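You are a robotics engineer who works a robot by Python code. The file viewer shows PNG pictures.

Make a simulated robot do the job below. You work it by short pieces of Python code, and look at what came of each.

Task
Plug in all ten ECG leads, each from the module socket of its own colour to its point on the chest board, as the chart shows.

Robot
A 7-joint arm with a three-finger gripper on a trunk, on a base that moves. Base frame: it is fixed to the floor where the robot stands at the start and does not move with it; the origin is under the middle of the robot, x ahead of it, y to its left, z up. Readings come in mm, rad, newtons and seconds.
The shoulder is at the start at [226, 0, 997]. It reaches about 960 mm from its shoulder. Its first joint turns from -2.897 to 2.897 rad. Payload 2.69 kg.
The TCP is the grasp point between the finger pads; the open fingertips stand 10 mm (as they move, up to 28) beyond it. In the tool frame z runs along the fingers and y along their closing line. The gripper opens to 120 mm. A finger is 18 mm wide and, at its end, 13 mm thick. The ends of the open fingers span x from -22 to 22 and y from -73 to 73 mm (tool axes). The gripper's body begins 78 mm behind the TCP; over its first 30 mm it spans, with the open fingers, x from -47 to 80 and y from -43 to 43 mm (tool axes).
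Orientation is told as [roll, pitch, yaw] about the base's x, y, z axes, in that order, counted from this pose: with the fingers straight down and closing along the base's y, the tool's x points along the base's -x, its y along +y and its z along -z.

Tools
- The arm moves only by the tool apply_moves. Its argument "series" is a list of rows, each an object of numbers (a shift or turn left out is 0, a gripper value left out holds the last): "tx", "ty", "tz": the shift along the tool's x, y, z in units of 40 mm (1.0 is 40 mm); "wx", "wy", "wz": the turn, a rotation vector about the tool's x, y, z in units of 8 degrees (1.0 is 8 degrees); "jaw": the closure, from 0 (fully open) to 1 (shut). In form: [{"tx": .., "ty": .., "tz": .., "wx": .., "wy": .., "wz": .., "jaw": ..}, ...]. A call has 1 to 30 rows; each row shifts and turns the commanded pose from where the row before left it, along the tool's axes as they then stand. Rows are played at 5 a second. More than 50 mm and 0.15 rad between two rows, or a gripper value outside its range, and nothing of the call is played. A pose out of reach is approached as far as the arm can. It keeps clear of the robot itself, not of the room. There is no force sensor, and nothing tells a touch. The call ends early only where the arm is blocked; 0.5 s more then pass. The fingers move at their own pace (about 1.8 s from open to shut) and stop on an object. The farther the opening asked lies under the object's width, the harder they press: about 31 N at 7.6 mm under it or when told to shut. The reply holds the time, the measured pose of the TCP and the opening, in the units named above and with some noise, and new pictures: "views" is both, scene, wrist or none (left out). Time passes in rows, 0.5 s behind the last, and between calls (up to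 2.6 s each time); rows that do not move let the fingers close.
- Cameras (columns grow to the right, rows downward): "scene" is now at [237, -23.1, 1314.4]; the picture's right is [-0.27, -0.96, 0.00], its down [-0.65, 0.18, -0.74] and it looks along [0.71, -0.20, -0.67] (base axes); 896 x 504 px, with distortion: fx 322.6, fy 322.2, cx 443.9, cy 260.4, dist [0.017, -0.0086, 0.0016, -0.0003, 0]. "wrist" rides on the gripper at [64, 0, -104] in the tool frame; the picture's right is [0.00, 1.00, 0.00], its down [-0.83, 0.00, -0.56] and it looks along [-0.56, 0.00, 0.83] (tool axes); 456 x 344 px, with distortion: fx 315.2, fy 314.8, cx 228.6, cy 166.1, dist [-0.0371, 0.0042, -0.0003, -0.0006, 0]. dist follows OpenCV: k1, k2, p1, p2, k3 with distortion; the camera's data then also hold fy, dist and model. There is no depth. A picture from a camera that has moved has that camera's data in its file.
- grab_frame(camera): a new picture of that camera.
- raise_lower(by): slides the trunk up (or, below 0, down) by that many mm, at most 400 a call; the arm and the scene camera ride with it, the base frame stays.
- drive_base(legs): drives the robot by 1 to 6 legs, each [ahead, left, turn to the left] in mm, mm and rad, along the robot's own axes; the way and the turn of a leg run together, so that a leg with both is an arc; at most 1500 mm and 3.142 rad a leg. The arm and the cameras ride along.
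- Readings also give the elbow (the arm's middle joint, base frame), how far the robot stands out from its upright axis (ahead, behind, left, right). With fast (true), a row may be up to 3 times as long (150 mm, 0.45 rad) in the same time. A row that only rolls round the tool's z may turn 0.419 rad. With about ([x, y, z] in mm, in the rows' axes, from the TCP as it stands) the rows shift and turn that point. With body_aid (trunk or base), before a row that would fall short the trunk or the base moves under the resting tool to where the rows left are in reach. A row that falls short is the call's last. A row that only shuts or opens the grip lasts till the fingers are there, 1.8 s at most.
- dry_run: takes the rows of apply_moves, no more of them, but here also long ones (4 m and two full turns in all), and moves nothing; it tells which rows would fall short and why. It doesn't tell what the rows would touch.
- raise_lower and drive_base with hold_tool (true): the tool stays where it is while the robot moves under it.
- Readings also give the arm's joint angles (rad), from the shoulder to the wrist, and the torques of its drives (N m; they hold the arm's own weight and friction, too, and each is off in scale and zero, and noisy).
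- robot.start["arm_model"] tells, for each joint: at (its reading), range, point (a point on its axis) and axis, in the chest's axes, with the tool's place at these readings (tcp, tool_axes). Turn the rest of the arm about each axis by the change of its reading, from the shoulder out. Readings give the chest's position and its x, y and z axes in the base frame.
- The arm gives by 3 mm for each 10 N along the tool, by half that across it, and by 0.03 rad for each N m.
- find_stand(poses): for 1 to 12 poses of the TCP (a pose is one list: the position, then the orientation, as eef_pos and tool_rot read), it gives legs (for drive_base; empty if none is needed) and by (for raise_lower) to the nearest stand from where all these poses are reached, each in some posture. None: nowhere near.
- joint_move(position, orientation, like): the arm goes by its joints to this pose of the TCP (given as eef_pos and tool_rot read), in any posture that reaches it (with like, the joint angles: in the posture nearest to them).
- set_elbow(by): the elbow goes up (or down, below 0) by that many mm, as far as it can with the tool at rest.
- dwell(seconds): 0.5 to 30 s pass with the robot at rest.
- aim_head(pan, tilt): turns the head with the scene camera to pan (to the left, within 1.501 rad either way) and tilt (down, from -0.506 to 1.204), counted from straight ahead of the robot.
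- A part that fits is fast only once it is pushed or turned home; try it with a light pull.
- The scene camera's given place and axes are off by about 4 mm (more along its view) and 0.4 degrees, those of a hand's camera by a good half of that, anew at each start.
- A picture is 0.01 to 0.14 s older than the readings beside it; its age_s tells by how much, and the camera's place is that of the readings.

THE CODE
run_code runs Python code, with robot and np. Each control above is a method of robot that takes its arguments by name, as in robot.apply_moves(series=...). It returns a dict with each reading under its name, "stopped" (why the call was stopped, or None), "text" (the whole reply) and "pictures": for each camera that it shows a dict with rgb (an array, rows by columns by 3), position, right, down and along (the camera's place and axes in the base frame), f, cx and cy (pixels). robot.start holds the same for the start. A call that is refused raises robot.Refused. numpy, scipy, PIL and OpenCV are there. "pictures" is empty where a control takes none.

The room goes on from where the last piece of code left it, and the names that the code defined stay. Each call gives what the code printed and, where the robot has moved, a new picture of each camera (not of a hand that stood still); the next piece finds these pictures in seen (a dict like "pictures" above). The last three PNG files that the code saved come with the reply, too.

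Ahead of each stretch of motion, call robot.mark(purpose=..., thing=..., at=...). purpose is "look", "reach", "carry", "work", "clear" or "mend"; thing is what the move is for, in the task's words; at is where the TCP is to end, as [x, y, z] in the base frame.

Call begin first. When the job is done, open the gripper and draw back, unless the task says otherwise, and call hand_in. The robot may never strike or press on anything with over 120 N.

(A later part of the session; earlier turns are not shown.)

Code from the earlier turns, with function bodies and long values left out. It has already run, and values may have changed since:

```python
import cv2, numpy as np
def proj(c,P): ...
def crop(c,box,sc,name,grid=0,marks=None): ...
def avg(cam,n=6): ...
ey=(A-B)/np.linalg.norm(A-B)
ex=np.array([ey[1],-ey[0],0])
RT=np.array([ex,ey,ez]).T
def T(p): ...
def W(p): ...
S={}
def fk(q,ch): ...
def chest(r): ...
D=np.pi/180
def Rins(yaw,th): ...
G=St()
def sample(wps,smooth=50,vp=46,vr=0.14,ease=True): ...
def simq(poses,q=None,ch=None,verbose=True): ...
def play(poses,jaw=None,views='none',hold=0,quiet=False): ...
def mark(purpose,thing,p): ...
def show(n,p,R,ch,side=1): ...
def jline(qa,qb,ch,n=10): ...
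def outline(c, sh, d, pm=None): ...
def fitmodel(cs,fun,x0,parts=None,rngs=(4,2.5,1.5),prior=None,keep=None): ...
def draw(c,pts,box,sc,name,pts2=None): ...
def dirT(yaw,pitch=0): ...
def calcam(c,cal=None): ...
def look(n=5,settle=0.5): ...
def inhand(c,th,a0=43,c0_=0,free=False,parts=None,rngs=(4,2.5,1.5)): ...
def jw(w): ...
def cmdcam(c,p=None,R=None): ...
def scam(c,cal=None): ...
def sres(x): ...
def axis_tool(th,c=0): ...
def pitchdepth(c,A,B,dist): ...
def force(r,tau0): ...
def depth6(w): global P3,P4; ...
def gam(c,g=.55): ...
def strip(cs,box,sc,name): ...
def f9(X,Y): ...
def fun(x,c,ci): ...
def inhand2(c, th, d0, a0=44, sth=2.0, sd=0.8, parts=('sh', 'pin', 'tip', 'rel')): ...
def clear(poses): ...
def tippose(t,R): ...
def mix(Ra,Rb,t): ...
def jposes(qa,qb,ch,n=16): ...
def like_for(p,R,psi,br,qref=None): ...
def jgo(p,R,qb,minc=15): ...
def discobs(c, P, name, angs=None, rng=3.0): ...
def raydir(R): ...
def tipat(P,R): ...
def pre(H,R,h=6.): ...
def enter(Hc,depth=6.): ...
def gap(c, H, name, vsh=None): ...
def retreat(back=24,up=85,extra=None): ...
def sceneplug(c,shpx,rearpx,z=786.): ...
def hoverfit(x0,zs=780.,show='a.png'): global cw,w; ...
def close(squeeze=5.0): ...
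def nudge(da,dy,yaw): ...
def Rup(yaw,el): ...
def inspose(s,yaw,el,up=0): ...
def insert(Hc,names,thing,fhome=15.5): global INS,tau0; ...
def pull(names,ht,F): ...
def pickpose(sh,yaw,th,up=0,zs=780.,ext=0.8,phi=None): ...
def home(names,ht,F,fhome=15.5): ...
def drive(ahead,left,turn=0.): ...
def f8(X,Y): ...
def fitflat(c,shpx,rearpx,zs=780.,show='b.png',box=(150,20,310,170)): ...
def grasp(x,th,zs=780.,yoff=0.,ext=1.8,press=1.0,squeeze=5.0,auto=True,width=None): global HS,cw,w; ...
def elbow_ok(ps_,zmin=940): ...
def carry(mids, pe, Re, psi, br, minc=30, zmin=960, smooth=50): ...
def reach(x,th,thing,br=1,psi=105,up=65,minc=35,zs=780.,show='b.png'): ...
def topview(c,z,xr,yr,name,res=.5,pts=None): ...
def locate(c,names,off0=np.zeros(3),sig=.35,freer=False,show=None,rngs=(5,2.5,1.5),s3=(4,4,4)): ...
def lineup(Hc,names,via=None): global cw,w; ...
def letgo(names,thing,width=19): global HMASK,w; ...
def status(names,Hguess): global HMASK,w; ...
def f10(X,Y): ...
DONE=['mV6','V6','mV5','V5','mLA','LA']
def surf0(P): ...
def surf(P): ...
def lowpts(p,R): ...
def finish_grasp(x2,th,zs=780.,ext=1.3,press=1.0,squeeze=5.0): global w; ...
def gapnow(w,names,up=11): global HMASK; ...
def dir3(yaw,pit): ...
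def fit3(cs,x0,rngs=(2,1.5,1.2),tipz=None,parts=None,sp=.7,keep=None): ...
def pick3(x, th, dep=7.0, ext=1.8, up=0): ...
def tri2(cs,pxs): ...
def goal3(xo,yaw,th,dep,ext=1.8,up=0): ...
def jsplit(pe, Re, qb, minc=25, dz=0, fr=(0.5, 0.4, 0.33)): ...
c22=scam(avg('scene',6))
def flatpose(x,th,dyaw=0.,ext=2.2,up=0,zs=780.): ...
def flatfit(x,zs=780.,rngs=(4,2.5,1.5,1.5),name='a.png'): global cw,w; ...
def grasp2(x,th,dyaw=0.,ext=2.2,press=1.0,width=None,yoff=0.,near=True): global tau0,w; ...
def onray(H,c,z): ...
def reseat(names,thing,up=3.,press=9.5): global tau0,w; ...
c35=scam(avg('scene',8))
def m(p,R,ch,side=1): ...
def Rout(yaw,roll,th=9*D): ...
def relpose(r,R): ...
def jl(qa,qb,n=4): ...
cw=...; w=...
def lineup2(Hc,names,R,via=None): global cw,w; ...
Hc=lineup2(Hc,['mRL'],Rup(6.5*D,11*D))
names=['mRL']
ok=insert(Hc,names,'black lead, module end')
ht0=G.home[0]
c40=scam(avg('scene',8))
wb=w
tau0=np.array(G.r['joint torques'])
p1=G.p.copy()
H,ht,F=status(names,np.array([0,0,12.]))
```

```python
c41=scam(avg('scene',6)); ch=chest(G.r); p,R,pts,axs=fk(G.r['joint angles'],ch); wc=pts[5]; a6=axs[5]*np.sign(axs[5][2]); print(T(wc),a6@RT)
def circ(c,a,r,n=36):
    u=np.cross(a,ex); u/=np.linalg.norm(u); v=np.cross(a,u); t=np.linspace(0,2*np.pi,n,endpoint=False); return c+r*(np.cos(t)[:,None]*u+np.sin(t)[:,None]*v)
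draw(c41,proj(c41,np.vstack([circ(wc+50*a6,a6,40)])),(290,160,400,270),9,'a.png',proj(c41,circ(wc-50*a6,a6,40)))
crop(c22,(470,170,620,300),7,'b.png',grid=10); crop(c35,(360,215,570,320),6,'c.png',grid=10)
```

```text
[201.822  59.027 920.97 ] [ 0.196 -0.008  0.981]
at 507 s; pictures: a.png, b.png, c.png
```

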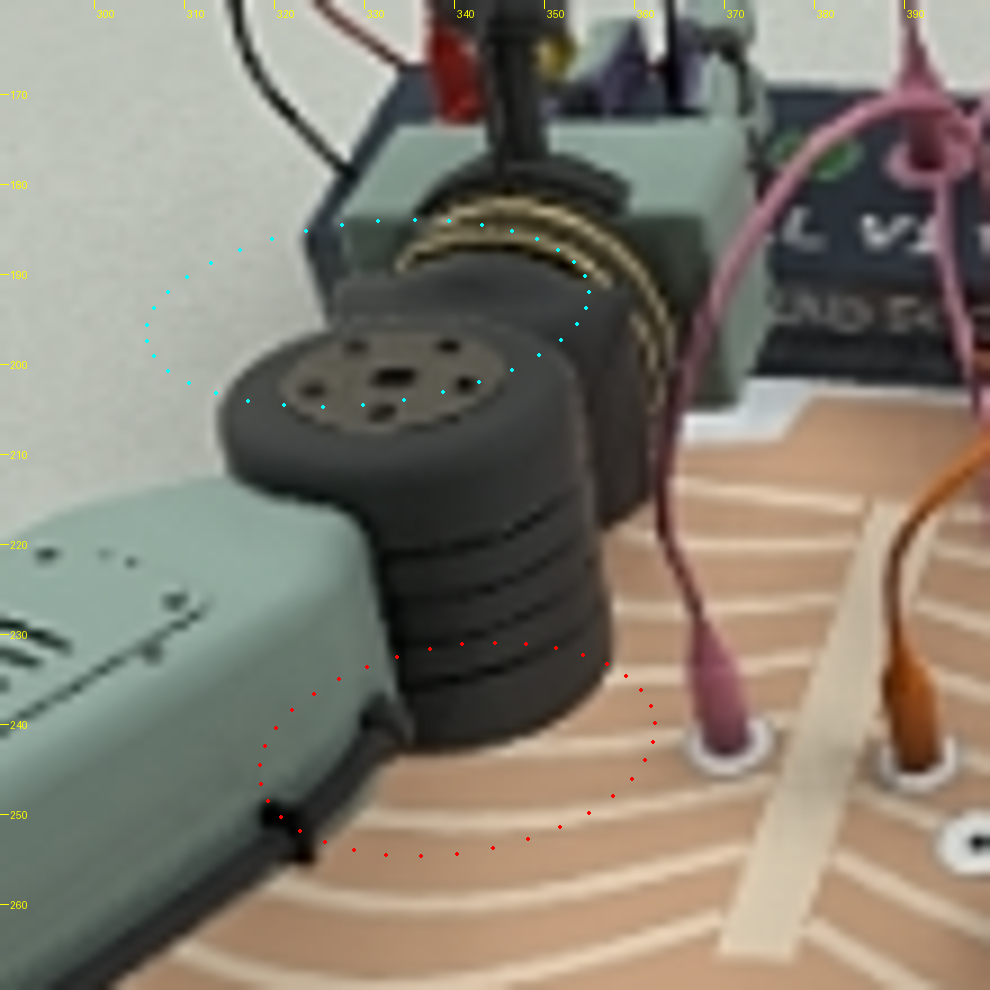

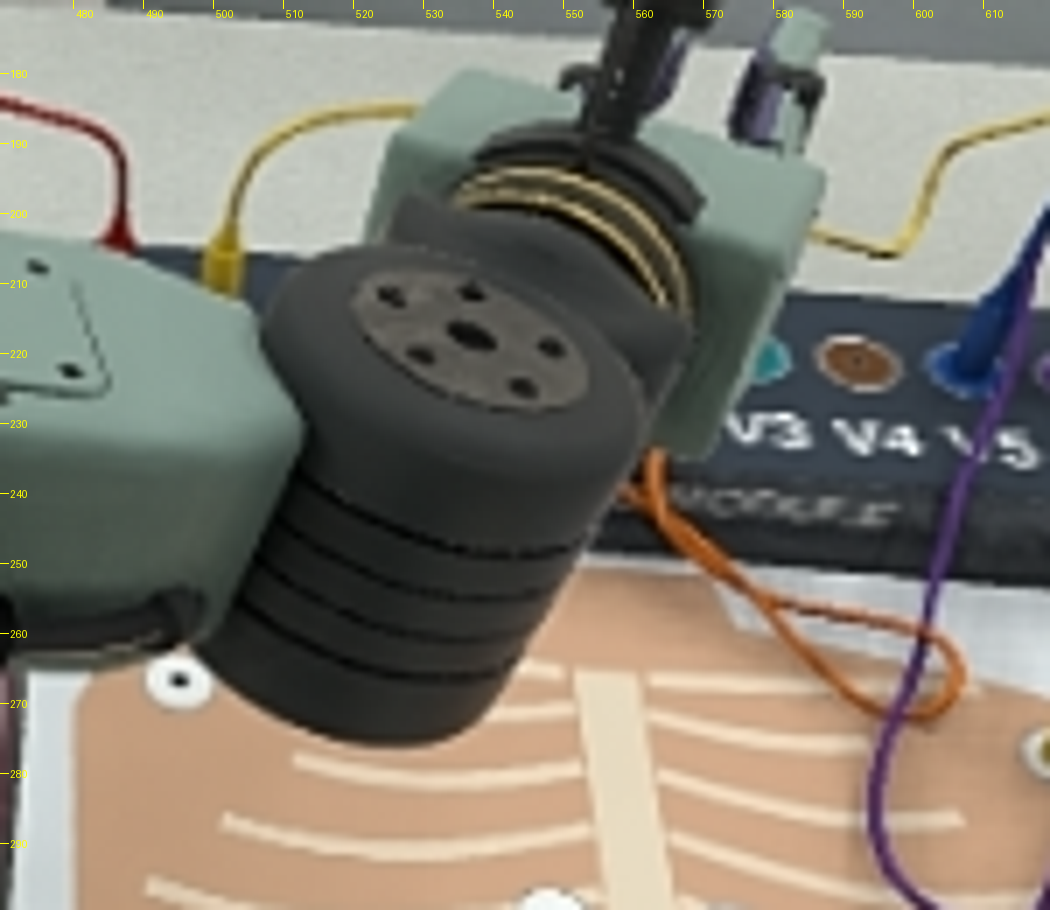

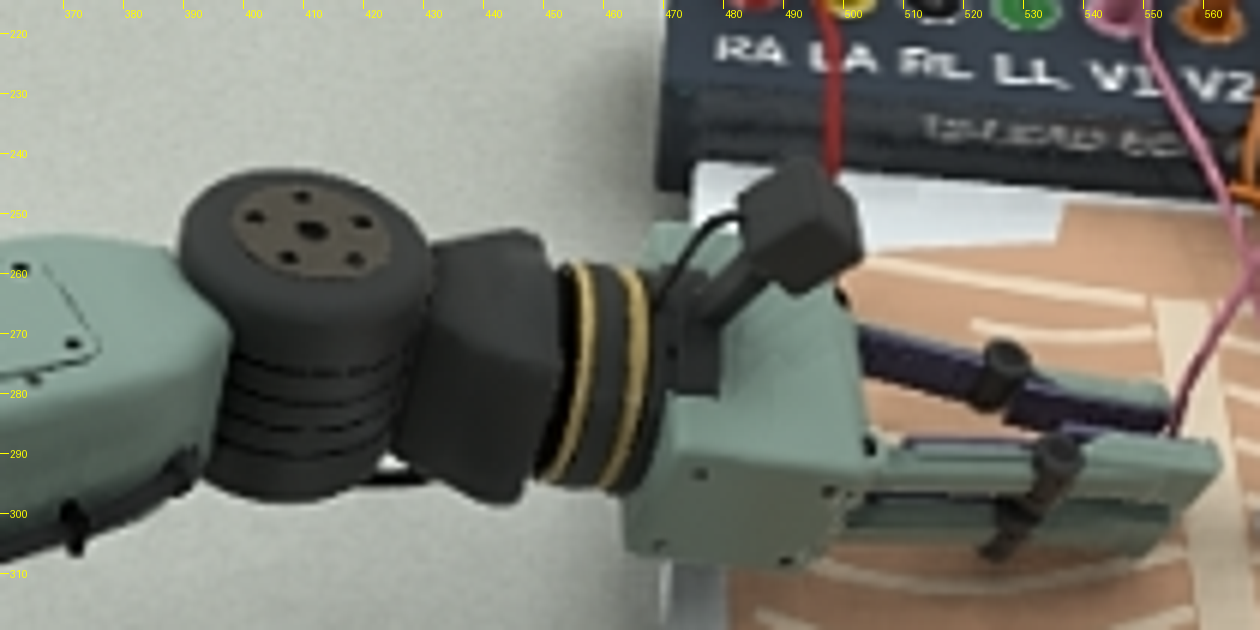

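```python
xTL=sceneplug(c40,(597.5,304.3),(585.5,296)); xTR=sceneplug(c40,(600,296.3),(588,289))
print('pink arch top',tri2([c35,c41],[(598,226),(391,170)]))
TH=10.5*D; PHI=3.5*D; pp,Rp=flatpose(xTR,TH,up=55); pp=pp+20*dirT(xTR[2]); show('hover',pp,Rp,ch); qb=like_for(pp,Rp,100,-1)
p1=G.p-24*G.R[:,2]+[0,0,4]; p2=G.p-45*G.R[:,2]+[0,0,90]; p3=G.p-70*G.R[:,2]+[0,0,150]-20*ey
ps_=sample([(G.p,G.R),(p1,G.R),(p2,G.R),(p3,G.R)],smooth=20,vp=36); q=simq(ps_); jline(q,qb,ch,8)
```

```text
plug [ 164.  -436.7] yaw -133.0 res 0.20
plug [ 184.3 -445.9] yaw -125.7 res 0.19
pink arch top (array([308.834, -21.117, 955.537]), array([ 0.41, -1.65, -0.5 ,  1.97]))
hover       psi 90 [-0.52  1.7   1.39  1.89  1.3   1.53 -2.34] m 0.47 ez 1045 | psi 90 [-0.52  1.7   1.39  1.89 -1.84 -1.53  0.8 ] m 0.47 ez 1045 |
ok 7 q [-1.642  2.042  1.598  2.063 -0.367 -0.473  1.411] psi 114 min margin 0.12 min elbow z 993
0.0 [ 390.   60. 1034.] [ 0.98  0.11 -0.19] [0.19 0.03 0.98] wrist [ 133.   30. 1084.]
0.12 [ 417.   13. 1018.] [ 0.96  0.1  -0.26] [0.23 0.28 0.93] wrist [ 164.  -14. 1087.]
0.25 [434. -43. 991.] [ 0.93  0.07 -0.37] [0.29 0.48 0.82] wrist [ 190.  -63. 1089.]
0.38 [ 436. -108.  958.] [ 0.86  0.02 -0.5 ] [0.37 0.65 0.67] wrist [ 209. -114. 1091.]
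0.5 [ 422. -180.  922.] [ 0.76 -0.04 -0.65] [0.45 0.75 0.48] wrist [ 222. -169. 1093.]
0.62 [ 389. -255.  889.] [ 0.61 -0.11 -0.78] [0.51 0.81 0.29] wrist [ 228. -225. 1094.]
0.75 [ 337. -328.  861.] [ 0.42 -0.17 -0.89] [0.56 0.83 0.1 ] wrist [ 226. -282. 1095.]
0.88 [ 268. -392.  843.] [ 0.19 -0.2  -0.96] [ 0.58  0.82 -0.06] wrist [ 218. -339. 1096.]
1.0 [ 187. -443.  838.] [-0.06 -0.18 -0.98] [ 0.58  0.79 -0.18] wrist [ 202. -395. 1097.]
at 507 s; pictures: none, as the robot has not moved
```

```python
R0=G.R.copy(); wps=[(G.p,R0),(p1,R0),(p2,R0),(W([340,50,1045]),mix(R0,Rp,.12)),(W([270,-190,1035]),mix(R0,Rp,.55)),(pp+[0,0,50],Rp),(pp,Rp)]
ps_=sample(wps,smooth=35); ok=elbow_ok(ps_,950); print(ok,clear(ps_[3:]))
for p,R in ps_[::3]: print(T(p+28*R[:,2]).round(),end=' ')
if ok:
    play(ps_[:4],quiet=True); mark('reach','teal lead, board end',flatpose(xTR,TH)[0]); play(ps_[4:])
    x=hoverfit(xTR,show='b.png'); xl,e,_=fitmodel([cw],lambda x,c,ci:outline(c,W([x[0],x[1],786]),dirT(x[2])),xTL+(x-xTR),rngs=(4,2.5,1.5)); print(xl[:2],xl[2]/D,e)
    topview(cw,786,(140,260),(-480,-370),'a.png',res=.14)
```

```text
ok 19 q [-0.542  1.894  1.532  1.888 -1.99  -1.341  0.867] psi 104 min margin 0.0 min elbow z 996
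True 54.4
[439.  85. 881.] [393.  70. 998.] [ 339.  -27. 1026.] [ 296. -153. 1014.] [ 252. -273.  968.] [ 207. -390.  913.] [ 187. -443.  838.] t 512.0 T [ 187.3 -439.7  868.8] err [-1.01 -1.87  2.88] [ 0.07  0.1  -0.02] w 18.2 q [-0.522, 1.726, 1.407, 1.887, -1.862, -1.506, 0.805] tau [-0.49, 22.41, -12.93, -1.23, -0.01, 0.29, -0.05] elbow [ 104.  -52. 1053.]
cam-tool T [ 186.67 -438.32  868.03] lag [-1.6  -0.52  2.11] [0.06 0.17 0.31] w 18.2 tau [0.05, 21.9, -12.99, -1.27, -0.07, 0.19, -0.06]
plug [ 186.22 -445.98] yaw -127.1 res 0.16 moved [ 1.89 -0.06 -0.02]
[ 166.433 -436.867] -134.46764176319166 0.13817460985642227
at 513 s; pictures: scene, wrist, b.png, a.png
```

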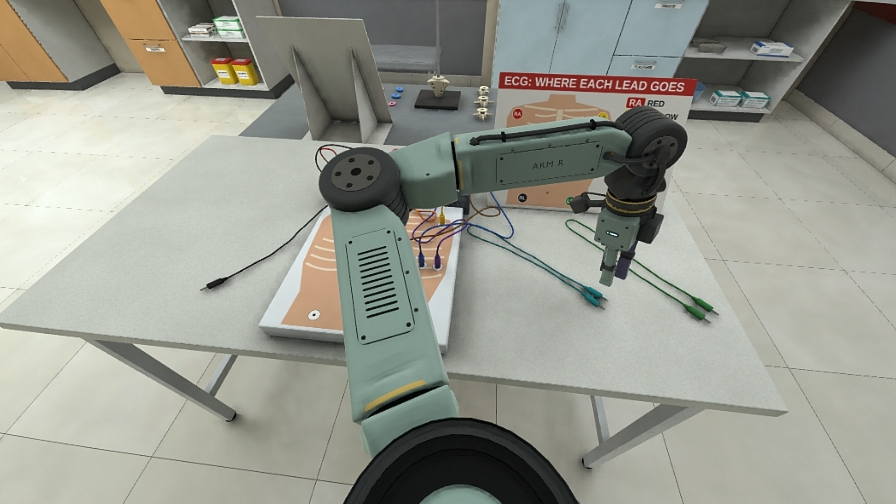

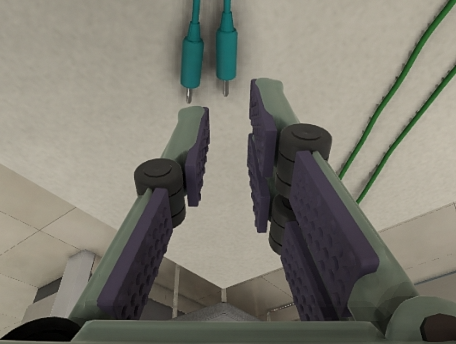

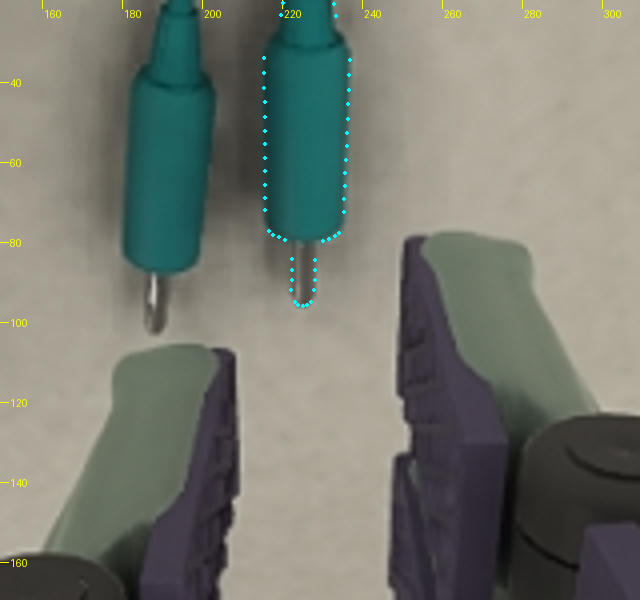

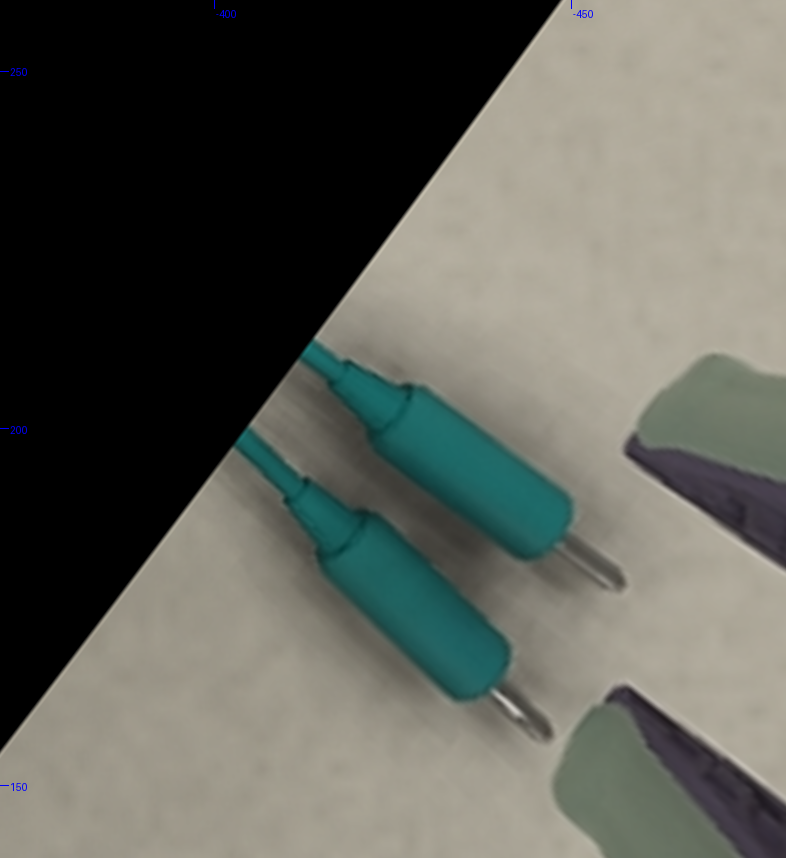

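```python
def entrypose(x,th,fwd,yoff,up):
    pp,Rp=flatpose(x,th,ext=2.3); return pp+fwd*dirT(x[2])+yoff*Rp[:,1]*[1,1,0]+[0,0,up],Rp
pe_,Rp=entrypose(x,TH,40,10,9)
play(sample([(G.p,G.R),(pe_+[0,0,14],Rp),(pe_,Rp)],smooth=10,vp=18),jaw=jw(28),quiet=True)
x,e=flatfit(x); xl,e,_=fitmodel([cw],lambda x,c,ci:outline(c,W([x[0],x[1],786]),dirT(x[2])),xl,rngs=(4,2.5,1.5))
d_=np.array([np.cos(x[2]),np.sin(x[2])]); l_=np.array([d_[1],-d_[0]]); print('other: along',(xl[:2]-x[:2])@d_,'lateral',(xl[:2]-x[:2])@l_,'dyaw',(xl[2]-x[2])/D)
crop(gam(w,.7),(140,0,320,180),5,'a.png',grid=10)
```

```text
cam-tool T [ 185.96 -459.74  821.51] lag [-0.36  0.11  1.59] [-0.01  0.16  0.48] w 27.9 tau [-0.42, 22.49, -12.88, -0.36, -0.2, 0.16, -0.08]
fit [ 185.63 -447.52] yaw -127.2 moved [-0.58 -1.54 -0.  ] res 0.16
other: along 4.931300329917113 lateral 21.279848249891156 dyaw -7.35334539339166
at 514 s; pictures: scene, wrist, a.png
```

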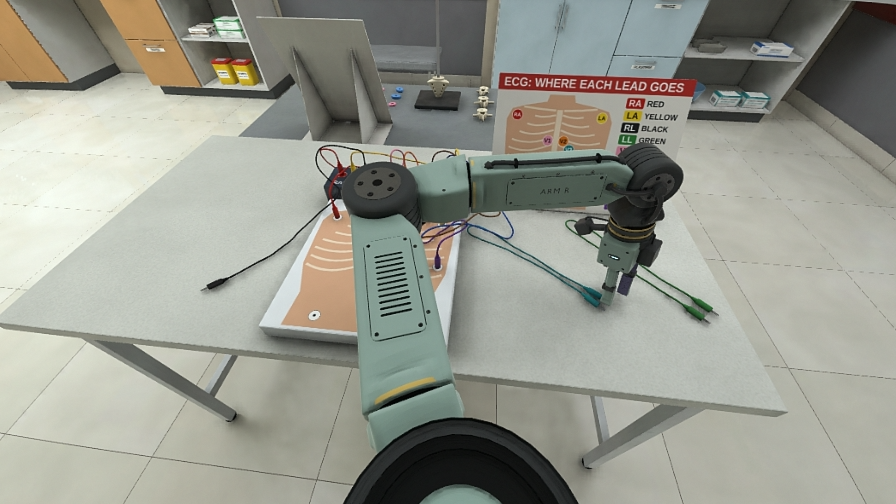

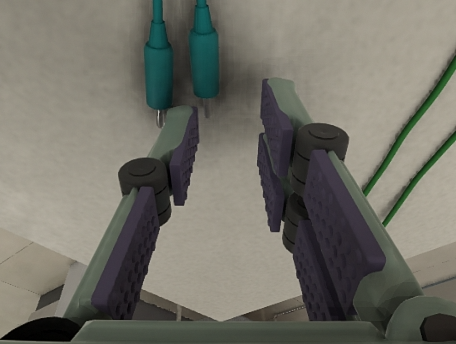

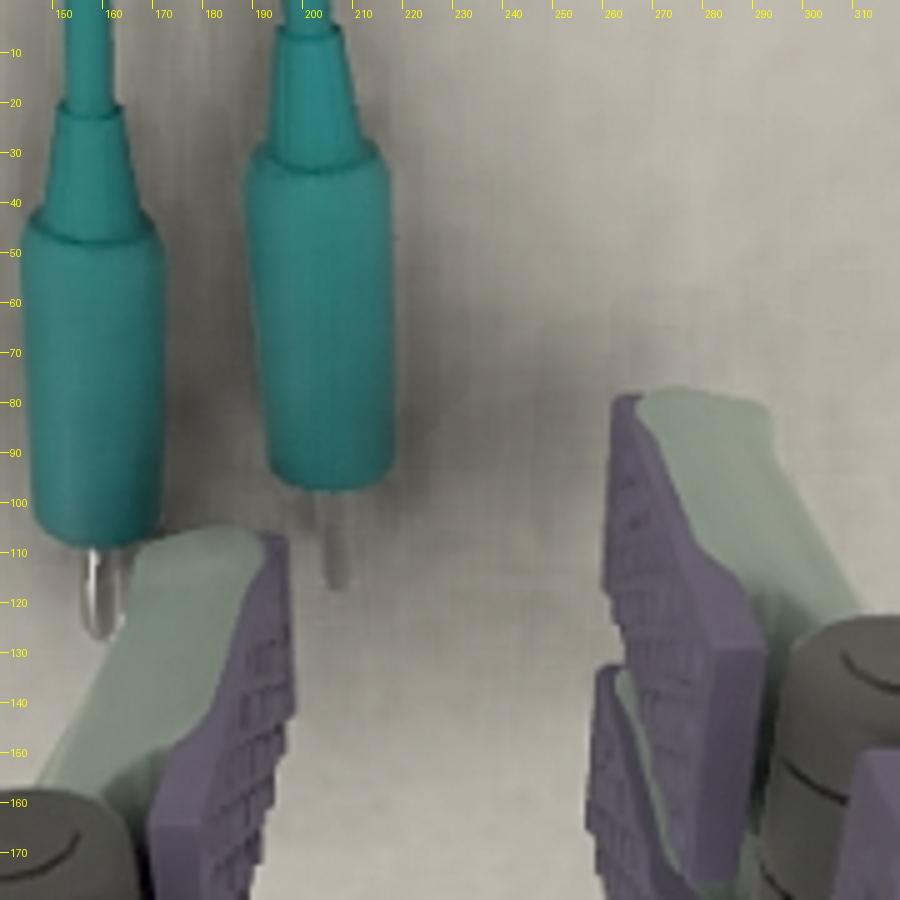

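```python
mark('work','teal lead: part its two plugs',flatpose(x,TH)[0])
E=lambda fwd,yoff,up: entrypose(x,TH,fwd,yoff,up)
play([E(42.5,10,5),E(42.5,10,.6),E(42.5,6,.6),E(42.5,-1,.6),E(42.5,-6.5,.6),E(42.5,-6.5,.6),E(42,0,.6),E(41,5.2,.6),E(39,5.2,.6)],quiet=True)
w=look(3,0); cw=cmdcam(w); crop(gam(w,.7),(100,0,320,180),5,'a.png',grid=10)
```

```text
cam-tool T [ 181.92 -458.32  809.97] lag [-0.57 -0.63 -1.55] [0.04 0.31 0.12] w 27.9 tau [-0.42, 21.93, -12.94, -0.25, 0.02, 0.23, -0.08]
at 517 s; pictures: scene, wrist, a.png
```

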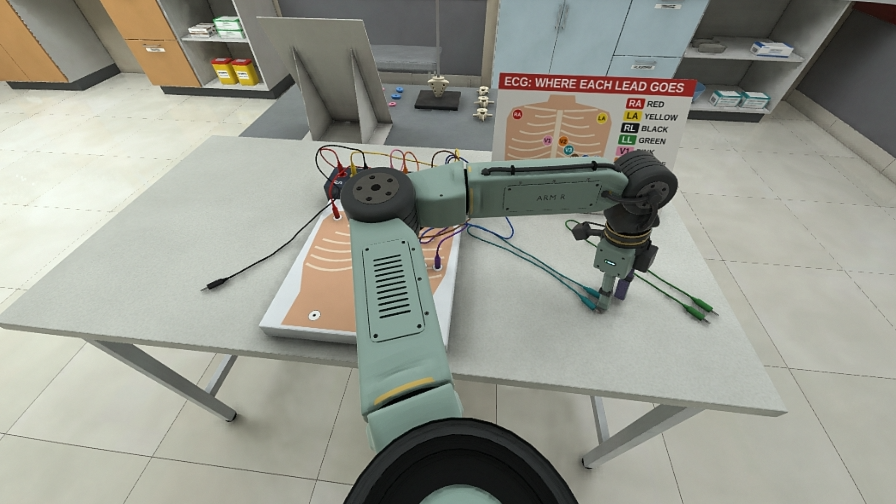

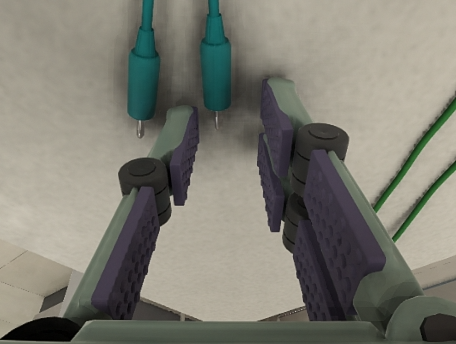

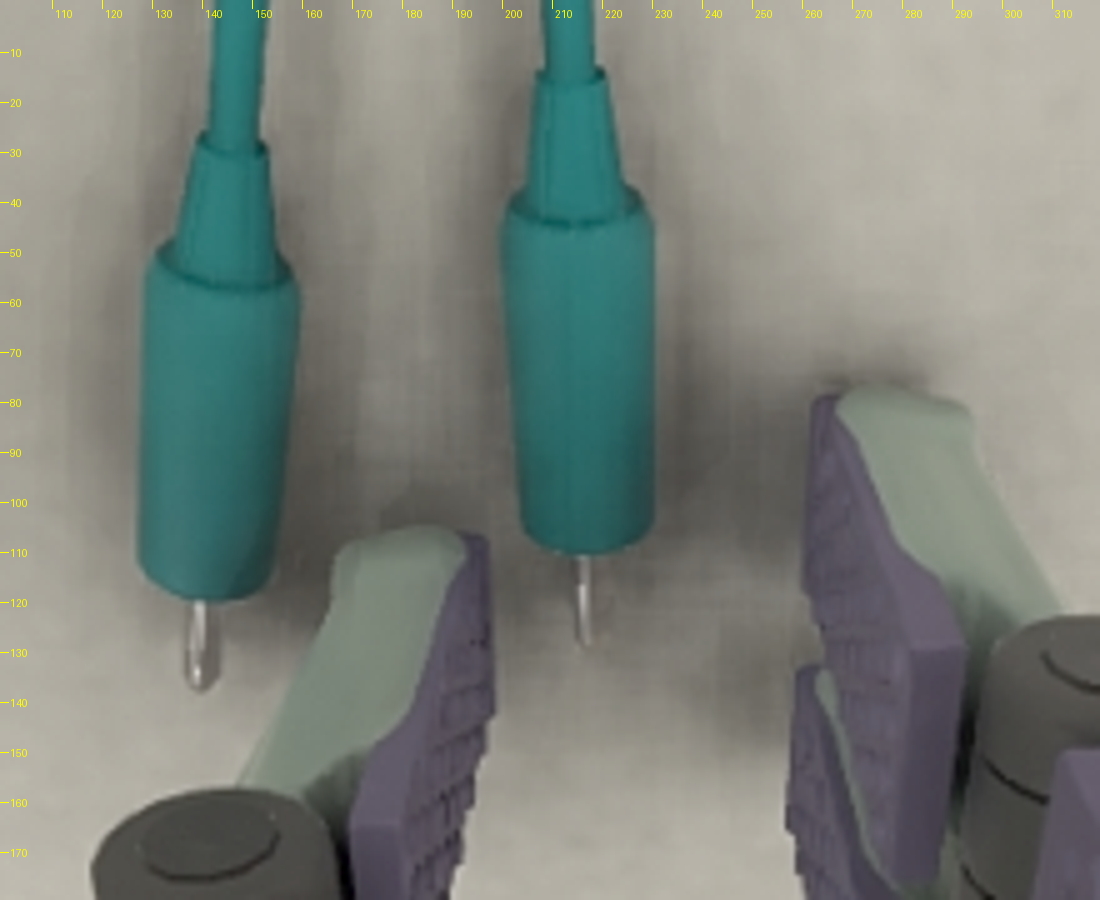

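```python
ps_=[E(f,y,.8) for f,y in ((35,4.3),(27,3.2),(18,2.1),(9,1.2),(3,1.0),(0,1.0))]; ws=[26,23.5,21,18.5,17.5,17.5]
mark('reach','teal lead, board end',ps_[-1][0]); play(ps_,jaw=lambda i,n:jw(ws[i]),quiet=True); x2,e=flatfit(x,name='b.png')
def seat(x2,th,ext=2.3,press=1.0,yoff=0.):
    global w,tau0
    pp,Rp=flatpose(x2,th,0.,ext); pp=pp+yoff*Rp[:,1]; tau0=np.array(G.r['joint torques'])
    play([(pp+[0,0,.5],Rp),(pp-[0,0,press],Rp)],quiet=True); w=look(4)
    xx,sh,dd,t=inhand(w,th,44*np.cos(th)+ext); F=force(G.r,tau0); print('F',F.round(1))
    draw(dict(t,rgb=gam(w,.7)),proj(t,[o[1] for o in outline(t,sh,dd)]),(180,70,280,200),5,'a.png'); G.pre=(xx,F)
    if not(.8<xx[0]-44*np.cos(th)<4.5 and abs(xx[1])<2.8 and F[2]>1.2): print('not closed'); return False
    return close()
if e<.4 and np.abs(x2-x)[:2].max()<3: ok=seat(x2,TH,yoff=.6); print(ok)
```

```text
cam-tool T [ 203.63 -423.78  811.52] lag [ 0.88  0.33 -0.2 ] [0.06 0.15 0.04] w 17.9 tau [-0.35, 22.63, -12.79, -0.82, -0.16, 0.15, -0.05]
fit [ 183.9 -448.4] yaw -126.9 moved [-1.73 -0.87  0.01] res 0.15
cam-tool T [ 200.11 -424.51  810.28] lag [-0.45  0.13  0.32] [0.11 0.18 0.3 ] w 17.9 tau [-0.35, 21.76, -11.67, -0.43, -0.11, 0.12, -0.1]
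a 45.42 (corner 43.26) y -0.34 yaw -0.19 pitch,n  res 0.17 sh [-23.712  -0.344  30.374]
F [0.2 0.6 2.9]
width 11.9
True
at 521 s; pictures: scene, wrist, b.png, a.png
```

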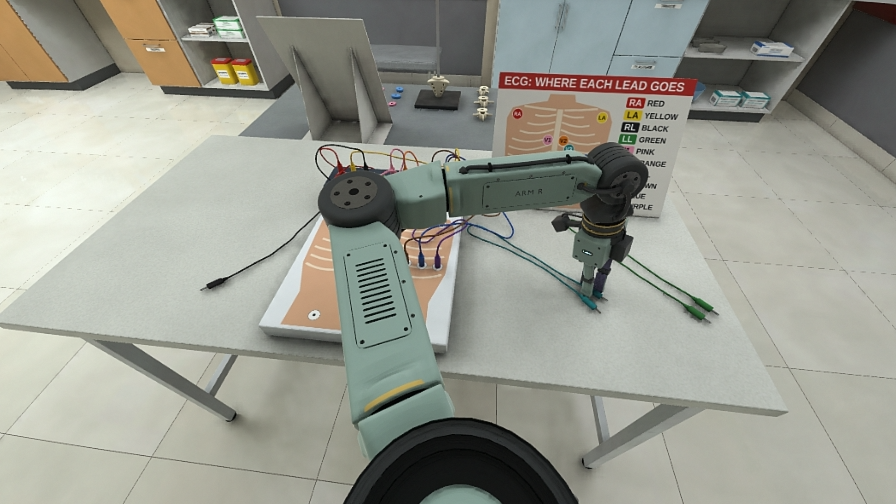

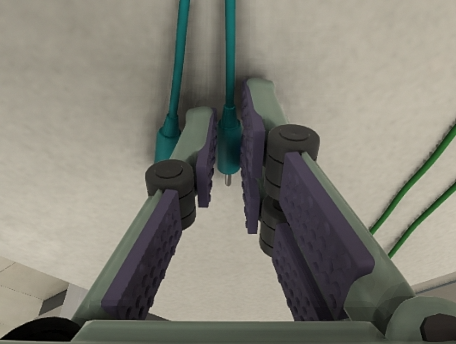

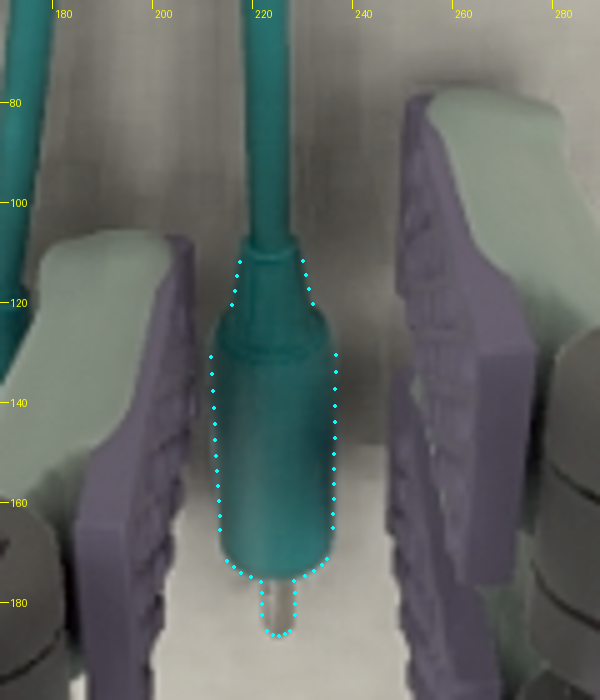

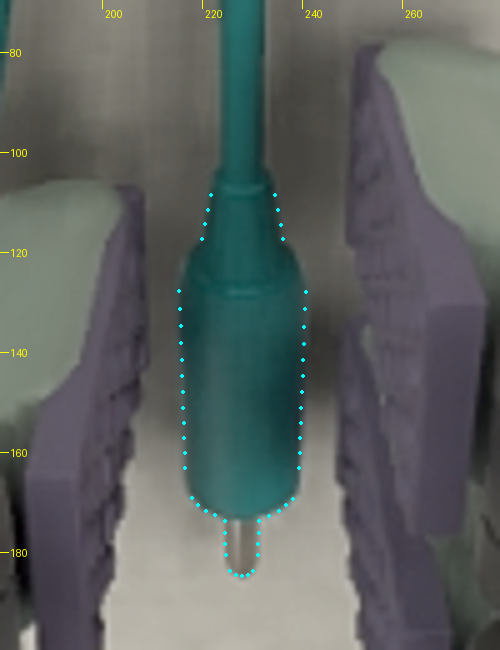

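```python
w=calcam(avg('wrist',4))
HS=inhand2(w,TH,6.1,a0=45.4,sd=.3,sth=.7)
print(HS)
print(G.r.keys())
print(T(G.p),G.r.get('joints'))
from PIL import Image
Image.fromarray(w['rgb'].astype(np.uint8)).resize((912,688)).save('w.png')
c=scam(avg('scene',4))
Image.fromarray(c['rgb'].astype(np.uint8)).resize((1792,1008),Image.LANCZOS).save('s.png')
```

```text
a 45.67 (corner 43.33) y -0.42 yaw -1.02 th 10.0 d 5.71 res 0.14 tip [-37.452  -0.661  32.476]
{'sh': array([-23.962,  -0.416,  30.098]), 'd': array([-0.985, -0.018,  0.174]), 'tip': array([-37.452,  -0.661,  32.476]), 'th': np.float64(0.1744296241319041)}
dict_keys(['stopped', 'text', 'clock', 'eef_pos', 'tool_rot', 'grip_width', 'joint angles', 'joint torques', 'elbow', "joints allow a turn about the tool's z of", 'trunk travel left (down, up)', 'robot x, y, heading', 'stands out', 'chest position', 'chest axes', 'head pan, tilt', 'pictures'])
[ 200.563 -424.645  809.956] None
at 521 s; pictures: w.png, s.png
```

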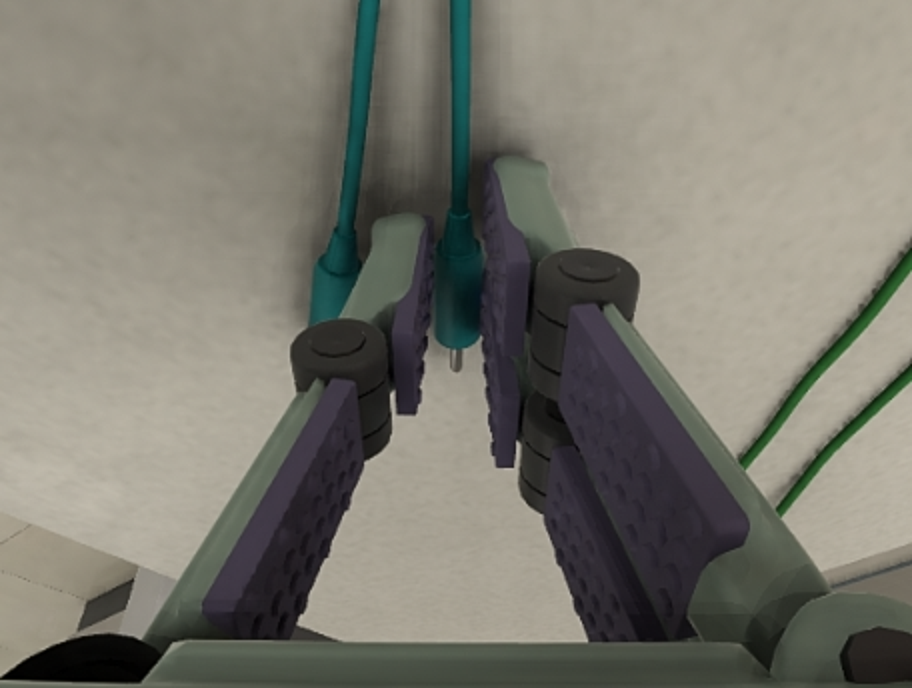

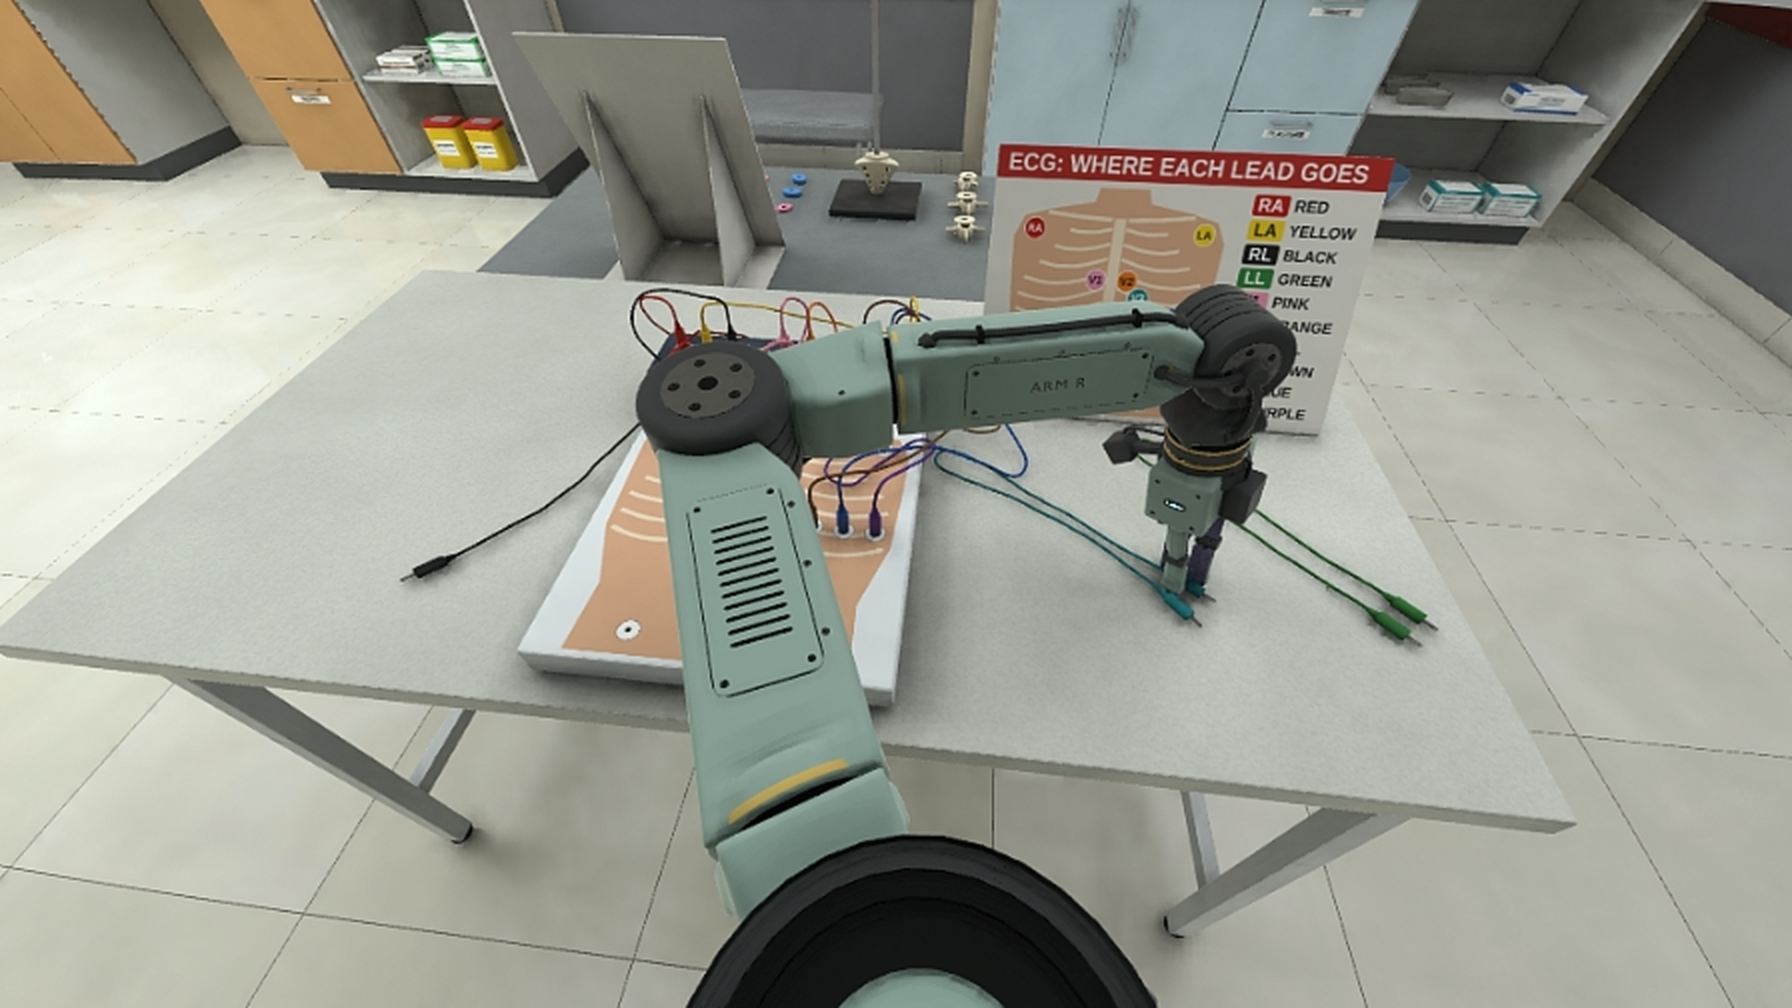

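```python
print(DONE); print({k:np.round(T(v),1) for k,v in S.items()})
print(G.r['joint angles'])
```

```text
['mV6', 'V6', 'mV5', 'V5', 'mLA', 'LA', 'mRA', 'mV2', 'V2', 'RA', 'mV4', 'V4', 'mV1', 'V1', 'mRL']
{'RA': array([324. , 125.2, 816.5]), 'V1': array([251.9,  25.8, 816.5]), 'V2': array([251.8, -20.1, 816.5]), 'V3': array([226.9, -40.5, 816.5]), 'V4': array([202. , -61.4, 816.5]), 'V5': array([200. , -93.1, 816.5]), 'LA': array([ 324. , -119.5,  816.5]), 'RL': array([ 63.5,  77.4, 816.5]), 'mRA': array([457.5, 153. , 841.5]), 'mLA': array([457.5, 120. , 841.5]), 'mRL': array([457.5,  87. , 841.5]), 'mLL': array([457.5,  54. , 841.5]), 'mV1': array([457.5,  21. , 841.5]), 'mV2': array([457.5, -12. , 841.5]), 'mV3': array([457.5, -45. , 841.5]), 'mV4': array([457.5, -78. , 841.5]), 'mV5': array([ 457.5, -111. ,  841.5]), 'mV6': array([ 457.5, -144. ,  841.5]), 'V6': array([ 200.2, -125. ,  816.5]), 'LL': array([ 63.6, -72.5, 816.5])}
[-0.555, 1.642, 1.497, 1.899, -1.763, -1.454, 0.871]
at 521 s; pictures: none, as the robot has not moved
```

```python
c=scam(avg('scene',8))
crop(gam(c,.8),(380,130,640,330),5,'s.png',grid=20)
ch=chest(G.r)
for yaw in (-45,-51,-58,-65):
    pe,Re=inspose(S['V3'],yaw*D,13.8*D,55); show('V3 %d'%yaw,pe,Re,ch)
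```

```text
V3 -45      psi 95 [-1.92  1.62  1.66  2.06  0.27  0.64  1.4 ] m 0.50 ez 1008 | psi 80 [-1.92  1.39  1.53  2.06 -2.5  -0.74 -2.06] m 0.37 ez 933 |
V3 -51      psi 95 [-1.86  1.62  1.66  1.97  0.23  0.78  1.45] m 0.55 ez 1007 | psi 80 [-1.87  1.4   1.52  1.97 -2.57 -0.87 -1.97] m 0.29 ez 934 |
V3 -58      psi 95 [-1.79  1.61  1.66  1.86  0.21  0.94  1.5 ] m 0.55 ez 1006 | psi 80 [-1.8   1.4   1.5   1.86 -2.64 -1.01 -1.88] m 0.22 ez 936 |
V3 -65      psi 100 [-1.71  1.68  1.72  1.75  0.11  1.08  1.61] m 0.49 ez 1027 | psi 80 [-1.72  1.41  1.49  1.75 -2.68 -1.15 -1.82] m 0.18 ez 939 |
at 521 s; pictures: s.png
```

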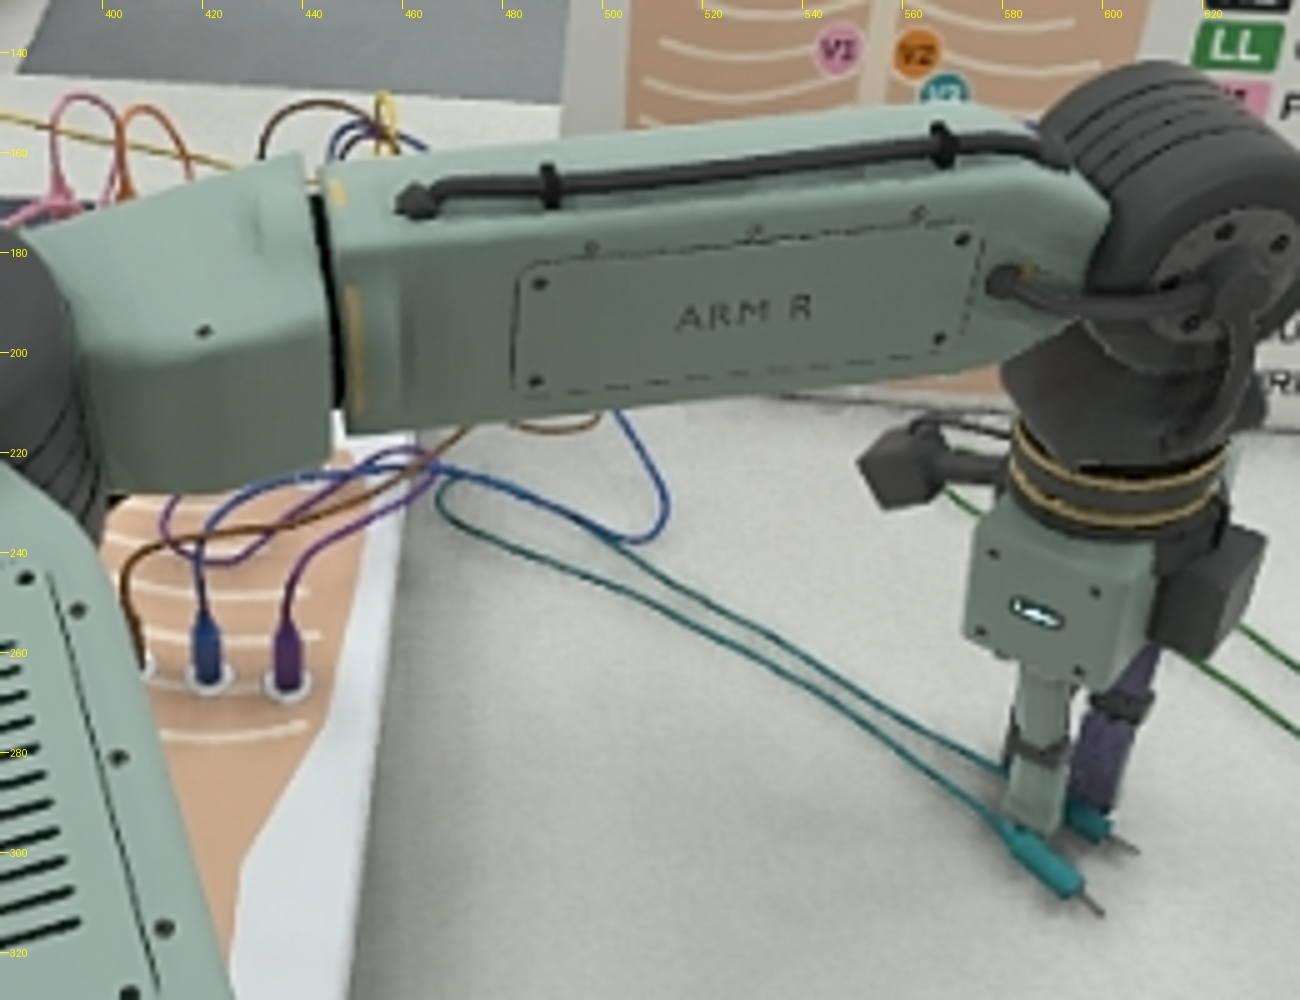

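```python
pe,Re=inspose(S['V3'],-53*D,13.8*D,60); qb=like_for(pe,Re,100,1); print(qb)
print(T(G.p+G.R@HS['tip']),(G.R[:,2]@RT),(G.R[:,0]@RT))
for tm,f in (([170,-400,930],.1),([150,-330,950],.25),([140,-260,960],.4)):
    Rm=mix(G.R,Re,f); mids=[(G.p+[0,0,50],G.R),tippose(tm,Rm)]
    ps_=sample([(G.p,G.R)]+mids); q=simq(ps_)
    if q is not None: jline(q,qb,ch,8)
```

```text
[-1.837  1.693  1.701  1.942  0.108  0.815  1.554]
[ 175.594 -459.348  784.855] [-0.061 -0.182 -0.981] [ 0.599  0.78  -0.182]
ok 5 q [-0.709  1.823  1.209  1.947 -1.912 -1.606  1.047] psi 91 min margin 0.34 min elbow z 1032
0.0 [ 197. -374.  932.] [ 0.08 -0.18 -0.98] [ 0.72  0.69 -0.07] wrist [ 176. -327. 1190.]
0.12 [ 303. -348.  936.] [ 0.38 -0.3  -0.87] [0.65 0.76 0.02] wrist [ 202. -268. 1165.]
0.25 [ 390. -294.  962.] [ 0.66 -0.34 -0.68] [0.59 0.79 0.17] wrist [ 218. -205. 1139.]
0.38 [ 442. -228.  999.] [ 0.83 -0.34 -0.44] [0.51 0.78 0.37] wrist [ 222. -138. 1113.]
0.5 [ 454. -167. 1031.] [ 0.91 -0.36 -0.21] [0.41 0.7  0.59] wrist [ 215.  -71. 1086.]
0.62 [ 432. -121. 1045.] [ 0.9  -0.44 -0.05] [0.31 0.54 0.78] wrist [ 196.   -6. 1059.]
0.75 [ 385.  -91. 1029.] [ 0.83 -0.56 -0.01] [0.23 0.32 0.92] wrist [ 166.   56. 1032.]
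0.88 [317. -68. 983.] [ 0.73 -0.68 -0.08] [0.17 0.07 0.98] wrist [ 125.  112. 1004.]
1.0 [230. -44. 914.] [ 0.58 -0.78 -0.24] [ 0.16 -0.18  0.97] wrist [ 76. 160. 977.]
ok 7 q [-0.948  1.764  1.031  2.181 -1.821 -1.604  1.281] psi 86 min margin 0.38 min elbow z 1031
0.0 [ 181. -310.  960.] [ 0.28 -0.21 -0.94] [0.84 0.52 0.14] wrist [ 106. -255. 1206.]
0.12 [ 275. -296.  977.] [ 0.53 -0.31 -0.78] [0.73 0.63 0.25] wrist [ 134. -214. 1183.]
0.25 [ 352. -256. 1008.] [ 0.75 -0.34 -0.57] [0.61 0.69 0.39] wrist [ 155. -166. 1159.]
0.38 [ 399. -204. 1044.] [ 0.88 -0.34 -0.33] [0.48 0.69 0.55] wrist [ 168. -114. 1132.]
0.5 [ 413. -155. 1070.] [ 0.92 -0.37 -0.13] [0.34 0.61 0.71] wrist [ 171.  -58. 1103.]
0.62 [ 399. -117. 1074.] [ 0.9  -0.44  0.  ] [0.23 0.47 0.85] wrist [ 163.   -0. 1073.]
0.75 [ 362.  -91. 1048.] [ 0.83 -0.56  0.02] [0.16 0.27 0.95] wrist [ 145.   57. 1042.]
0.88 [307. -70. 992.] [ 0.73 -0.68 -0.07] [0.13 0.04 0.99] wrist [ 115.  111. 1010.]
1.0 [230. -44. 914.] [ 0.58 -0.78 -0.24] [ 0.16 -0.18  0.97] wrist [ 76. 160. 977.]
ok 9 q [-1.214  1.637  0.896  2.353 -1.76  -1.535  1.637] psi 77 min margin 0.21 min elbow z 1032
0.0 [ 171. -247.  977.] [ 0.46 -0.28 -0.84] [0.87 0.34 0.36] wrist [  50. -172. 1199.]
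0.12 [ 255. -234. 1008.] [ 0.67 -0.34 -0.66] [0.72 0.49 0.49] wrist [  78. -145. 1182.]
0.25 [ 321. -200. 1045.] [ 0.83 -0.34 -0.44] [0.55 0.57 0.61] wrist [ 102. -111. 1160.]
0.38 [ 362. -159. 1079.] [ 0.92 -0.33 -0.22] [0.37 0.58 0.72] wrist [ 119.  -73. 1136.]
0.5 [ 375. -123. 1099.] [ 0.93 -0.35 -0.03] [0.22 0.51 0.83] wrist [ 129.  -29. 1108.]
0.62 [ 367.  -98. 1095.] [ 0.9  -0.44  0.07] [0.12 0.39 0.92] wrist [ 131.   17. 1077.]
0.75 [ 340.  -82. 1062.] [ 0.83 -0.56  0.06] [0.07 0.21 0.97] wrist [ 122.   65. 1045.]
0.88 [296. -67. 998.] [ 0.73 -0.68 -0.05] [0.08 0.02 1.  ] wrist [ 104.  114. 1011.]
1.0 [230. -44. 914.] [ 0.58 -0.78 -0.24] [ 0.16 -0.18  0.97] wrist [ 76. 160. 977.]
at 521 s; pictures: none, as the robot has not moved
```

```python
def plen(ps): 
    P=np.array([p+R@HS['tip'] for p,R in ps]); return np.linalg.norm(np.diff(P,axis=0),axis=1).sum()
def dev(ps):
    P=np.array([p for p,R in ps]); a,b=P[0],P[-1]; t=np.clip((P-a)@(b-a)/((b-a)@(b-a)),0,1); return np.linalg.norm(P-a-t[:,None]*(b-a),axis=1).max(), min(a[2],b[2])-P[:,2].min()
out=[]
for tm in ([200,-280,950],[230,-230,960],[260,-200,970],[200,-200,960]):
  for yaw in (-20,0,20,35):
    for el in (25,40,55):
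        Rm=Rins(yaw*D,el*D); mids=[(G.p+[0,0,60],G.R),tippose(tm,Rm)]
        ps_=sample([(G.p,G.R)]+mids); q=simq(ps_,verbose=False)
        if q is None: continue
        jp=jposes(q,qb,ch); out.append((round(plen(ps_)+plen(jp)),tm,yaw,el,np.round(dev(jp)),clear(ps_[2:]),clear(jp),q.round(2),round(fk(q,ch)[2][3][2])))
out.sort(key=lambda x:x[0])
for o in out[:16]: print(*o)
```

```text
692 [260, -200, 970] 0 25 [109.   0.] 76.9 20.5 [-1.32  1.79  1.16  2.53 -0.92 -1.32  1.74] 1087
693 [260, -200, 970] -20 25 [117.   0.] 76.6 20.5 [-1.46  1.56  1.13  2.47 -1.14 -0.99  2.3 ] 1006
714 [260, -200, 970] 20 25 [123.   0.] 77.6 20.5 [-1.11  2.09  1.28  2.46 -1.01 -1.6   1.3 ] 1182
721 [230, -230, 960] 20 25 [143.   0.] 76.4 20.5 [-1.    2.11  1.28  2.52 -1.05 -1.72  1.19] 1188
737 [200, -280, 950] -20 40 [170.   0.] 76.3 20.5 [-1.18  1.7   1.03  2.49 -1.34 -1.33  2.07] 1060
740 [200, -280, 950] 20 25 [168.   0.] 75.1 20.5 [-0.78  2.13  1.32  2.53 -1.13 -1.87  1.04] 1193
743 [200, -280, 950] 0 40 [170.   0.] 78.4 20.5 [-1.06  1.93  1.09  2.48 -1.29 -1.52  1.6 ] 1135
746 [230, -230, 960] 0 40 [157.   0.] 79.8 20.5 [-1.18  1.84  1.08  2.42 -1.27 -1.46  1.8 ] 1107
752 [230, -230, 960] -20 40 [164.   0.] 77.5 20.5 [-1.27  1.62  1.02  2.39 -1.38 -1.31  2.29] 1032
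753 [260, -200, 970] 35 25 [150.   0.] 79.1 20.5 [-0.88  2.12  1.38  2.33 -1.1  -1.88  1.12] 1189
756 [260, -200, 970] 0 40 [145.   0.] 81.2 20.5 [-1.22  1.81  1.09  2.33 -1.27 -1.41  1.93] 1095
759 [230, -230, 960] 20 40 [164.   0.] 80.8 20.5 [-1.04  2.05  1.18  2.35 -1.31 -1.64  1.4 ] 1172
759 [230, -230, 960] 35 25 [168.   0.] 77.8 20.5 [-0.78  2.14  1.39  2.38 -1.17 -1.96  1.01] 1194
765 [200, -280, 950] 20 40 [182.   0.] 79.3 20.5 [-0.87  2.09  1.2   2.38 -1.36 -1.73  1.23] 1184
768 [260, -200, 970] 20 40 [151.   0.] 82.2 20.5 [-1.08  1.99  1.18  2.28 -1.26 -1.62  1.53] 1151
769 [200, -200, 960] 0 40 [166.   0.] 79.8 20.5 [-1.3   1.76  0.99  2.5  -1.32 -1.49  1.86] 1082
at 521 s; pictures: none, as the robot has not moved
```

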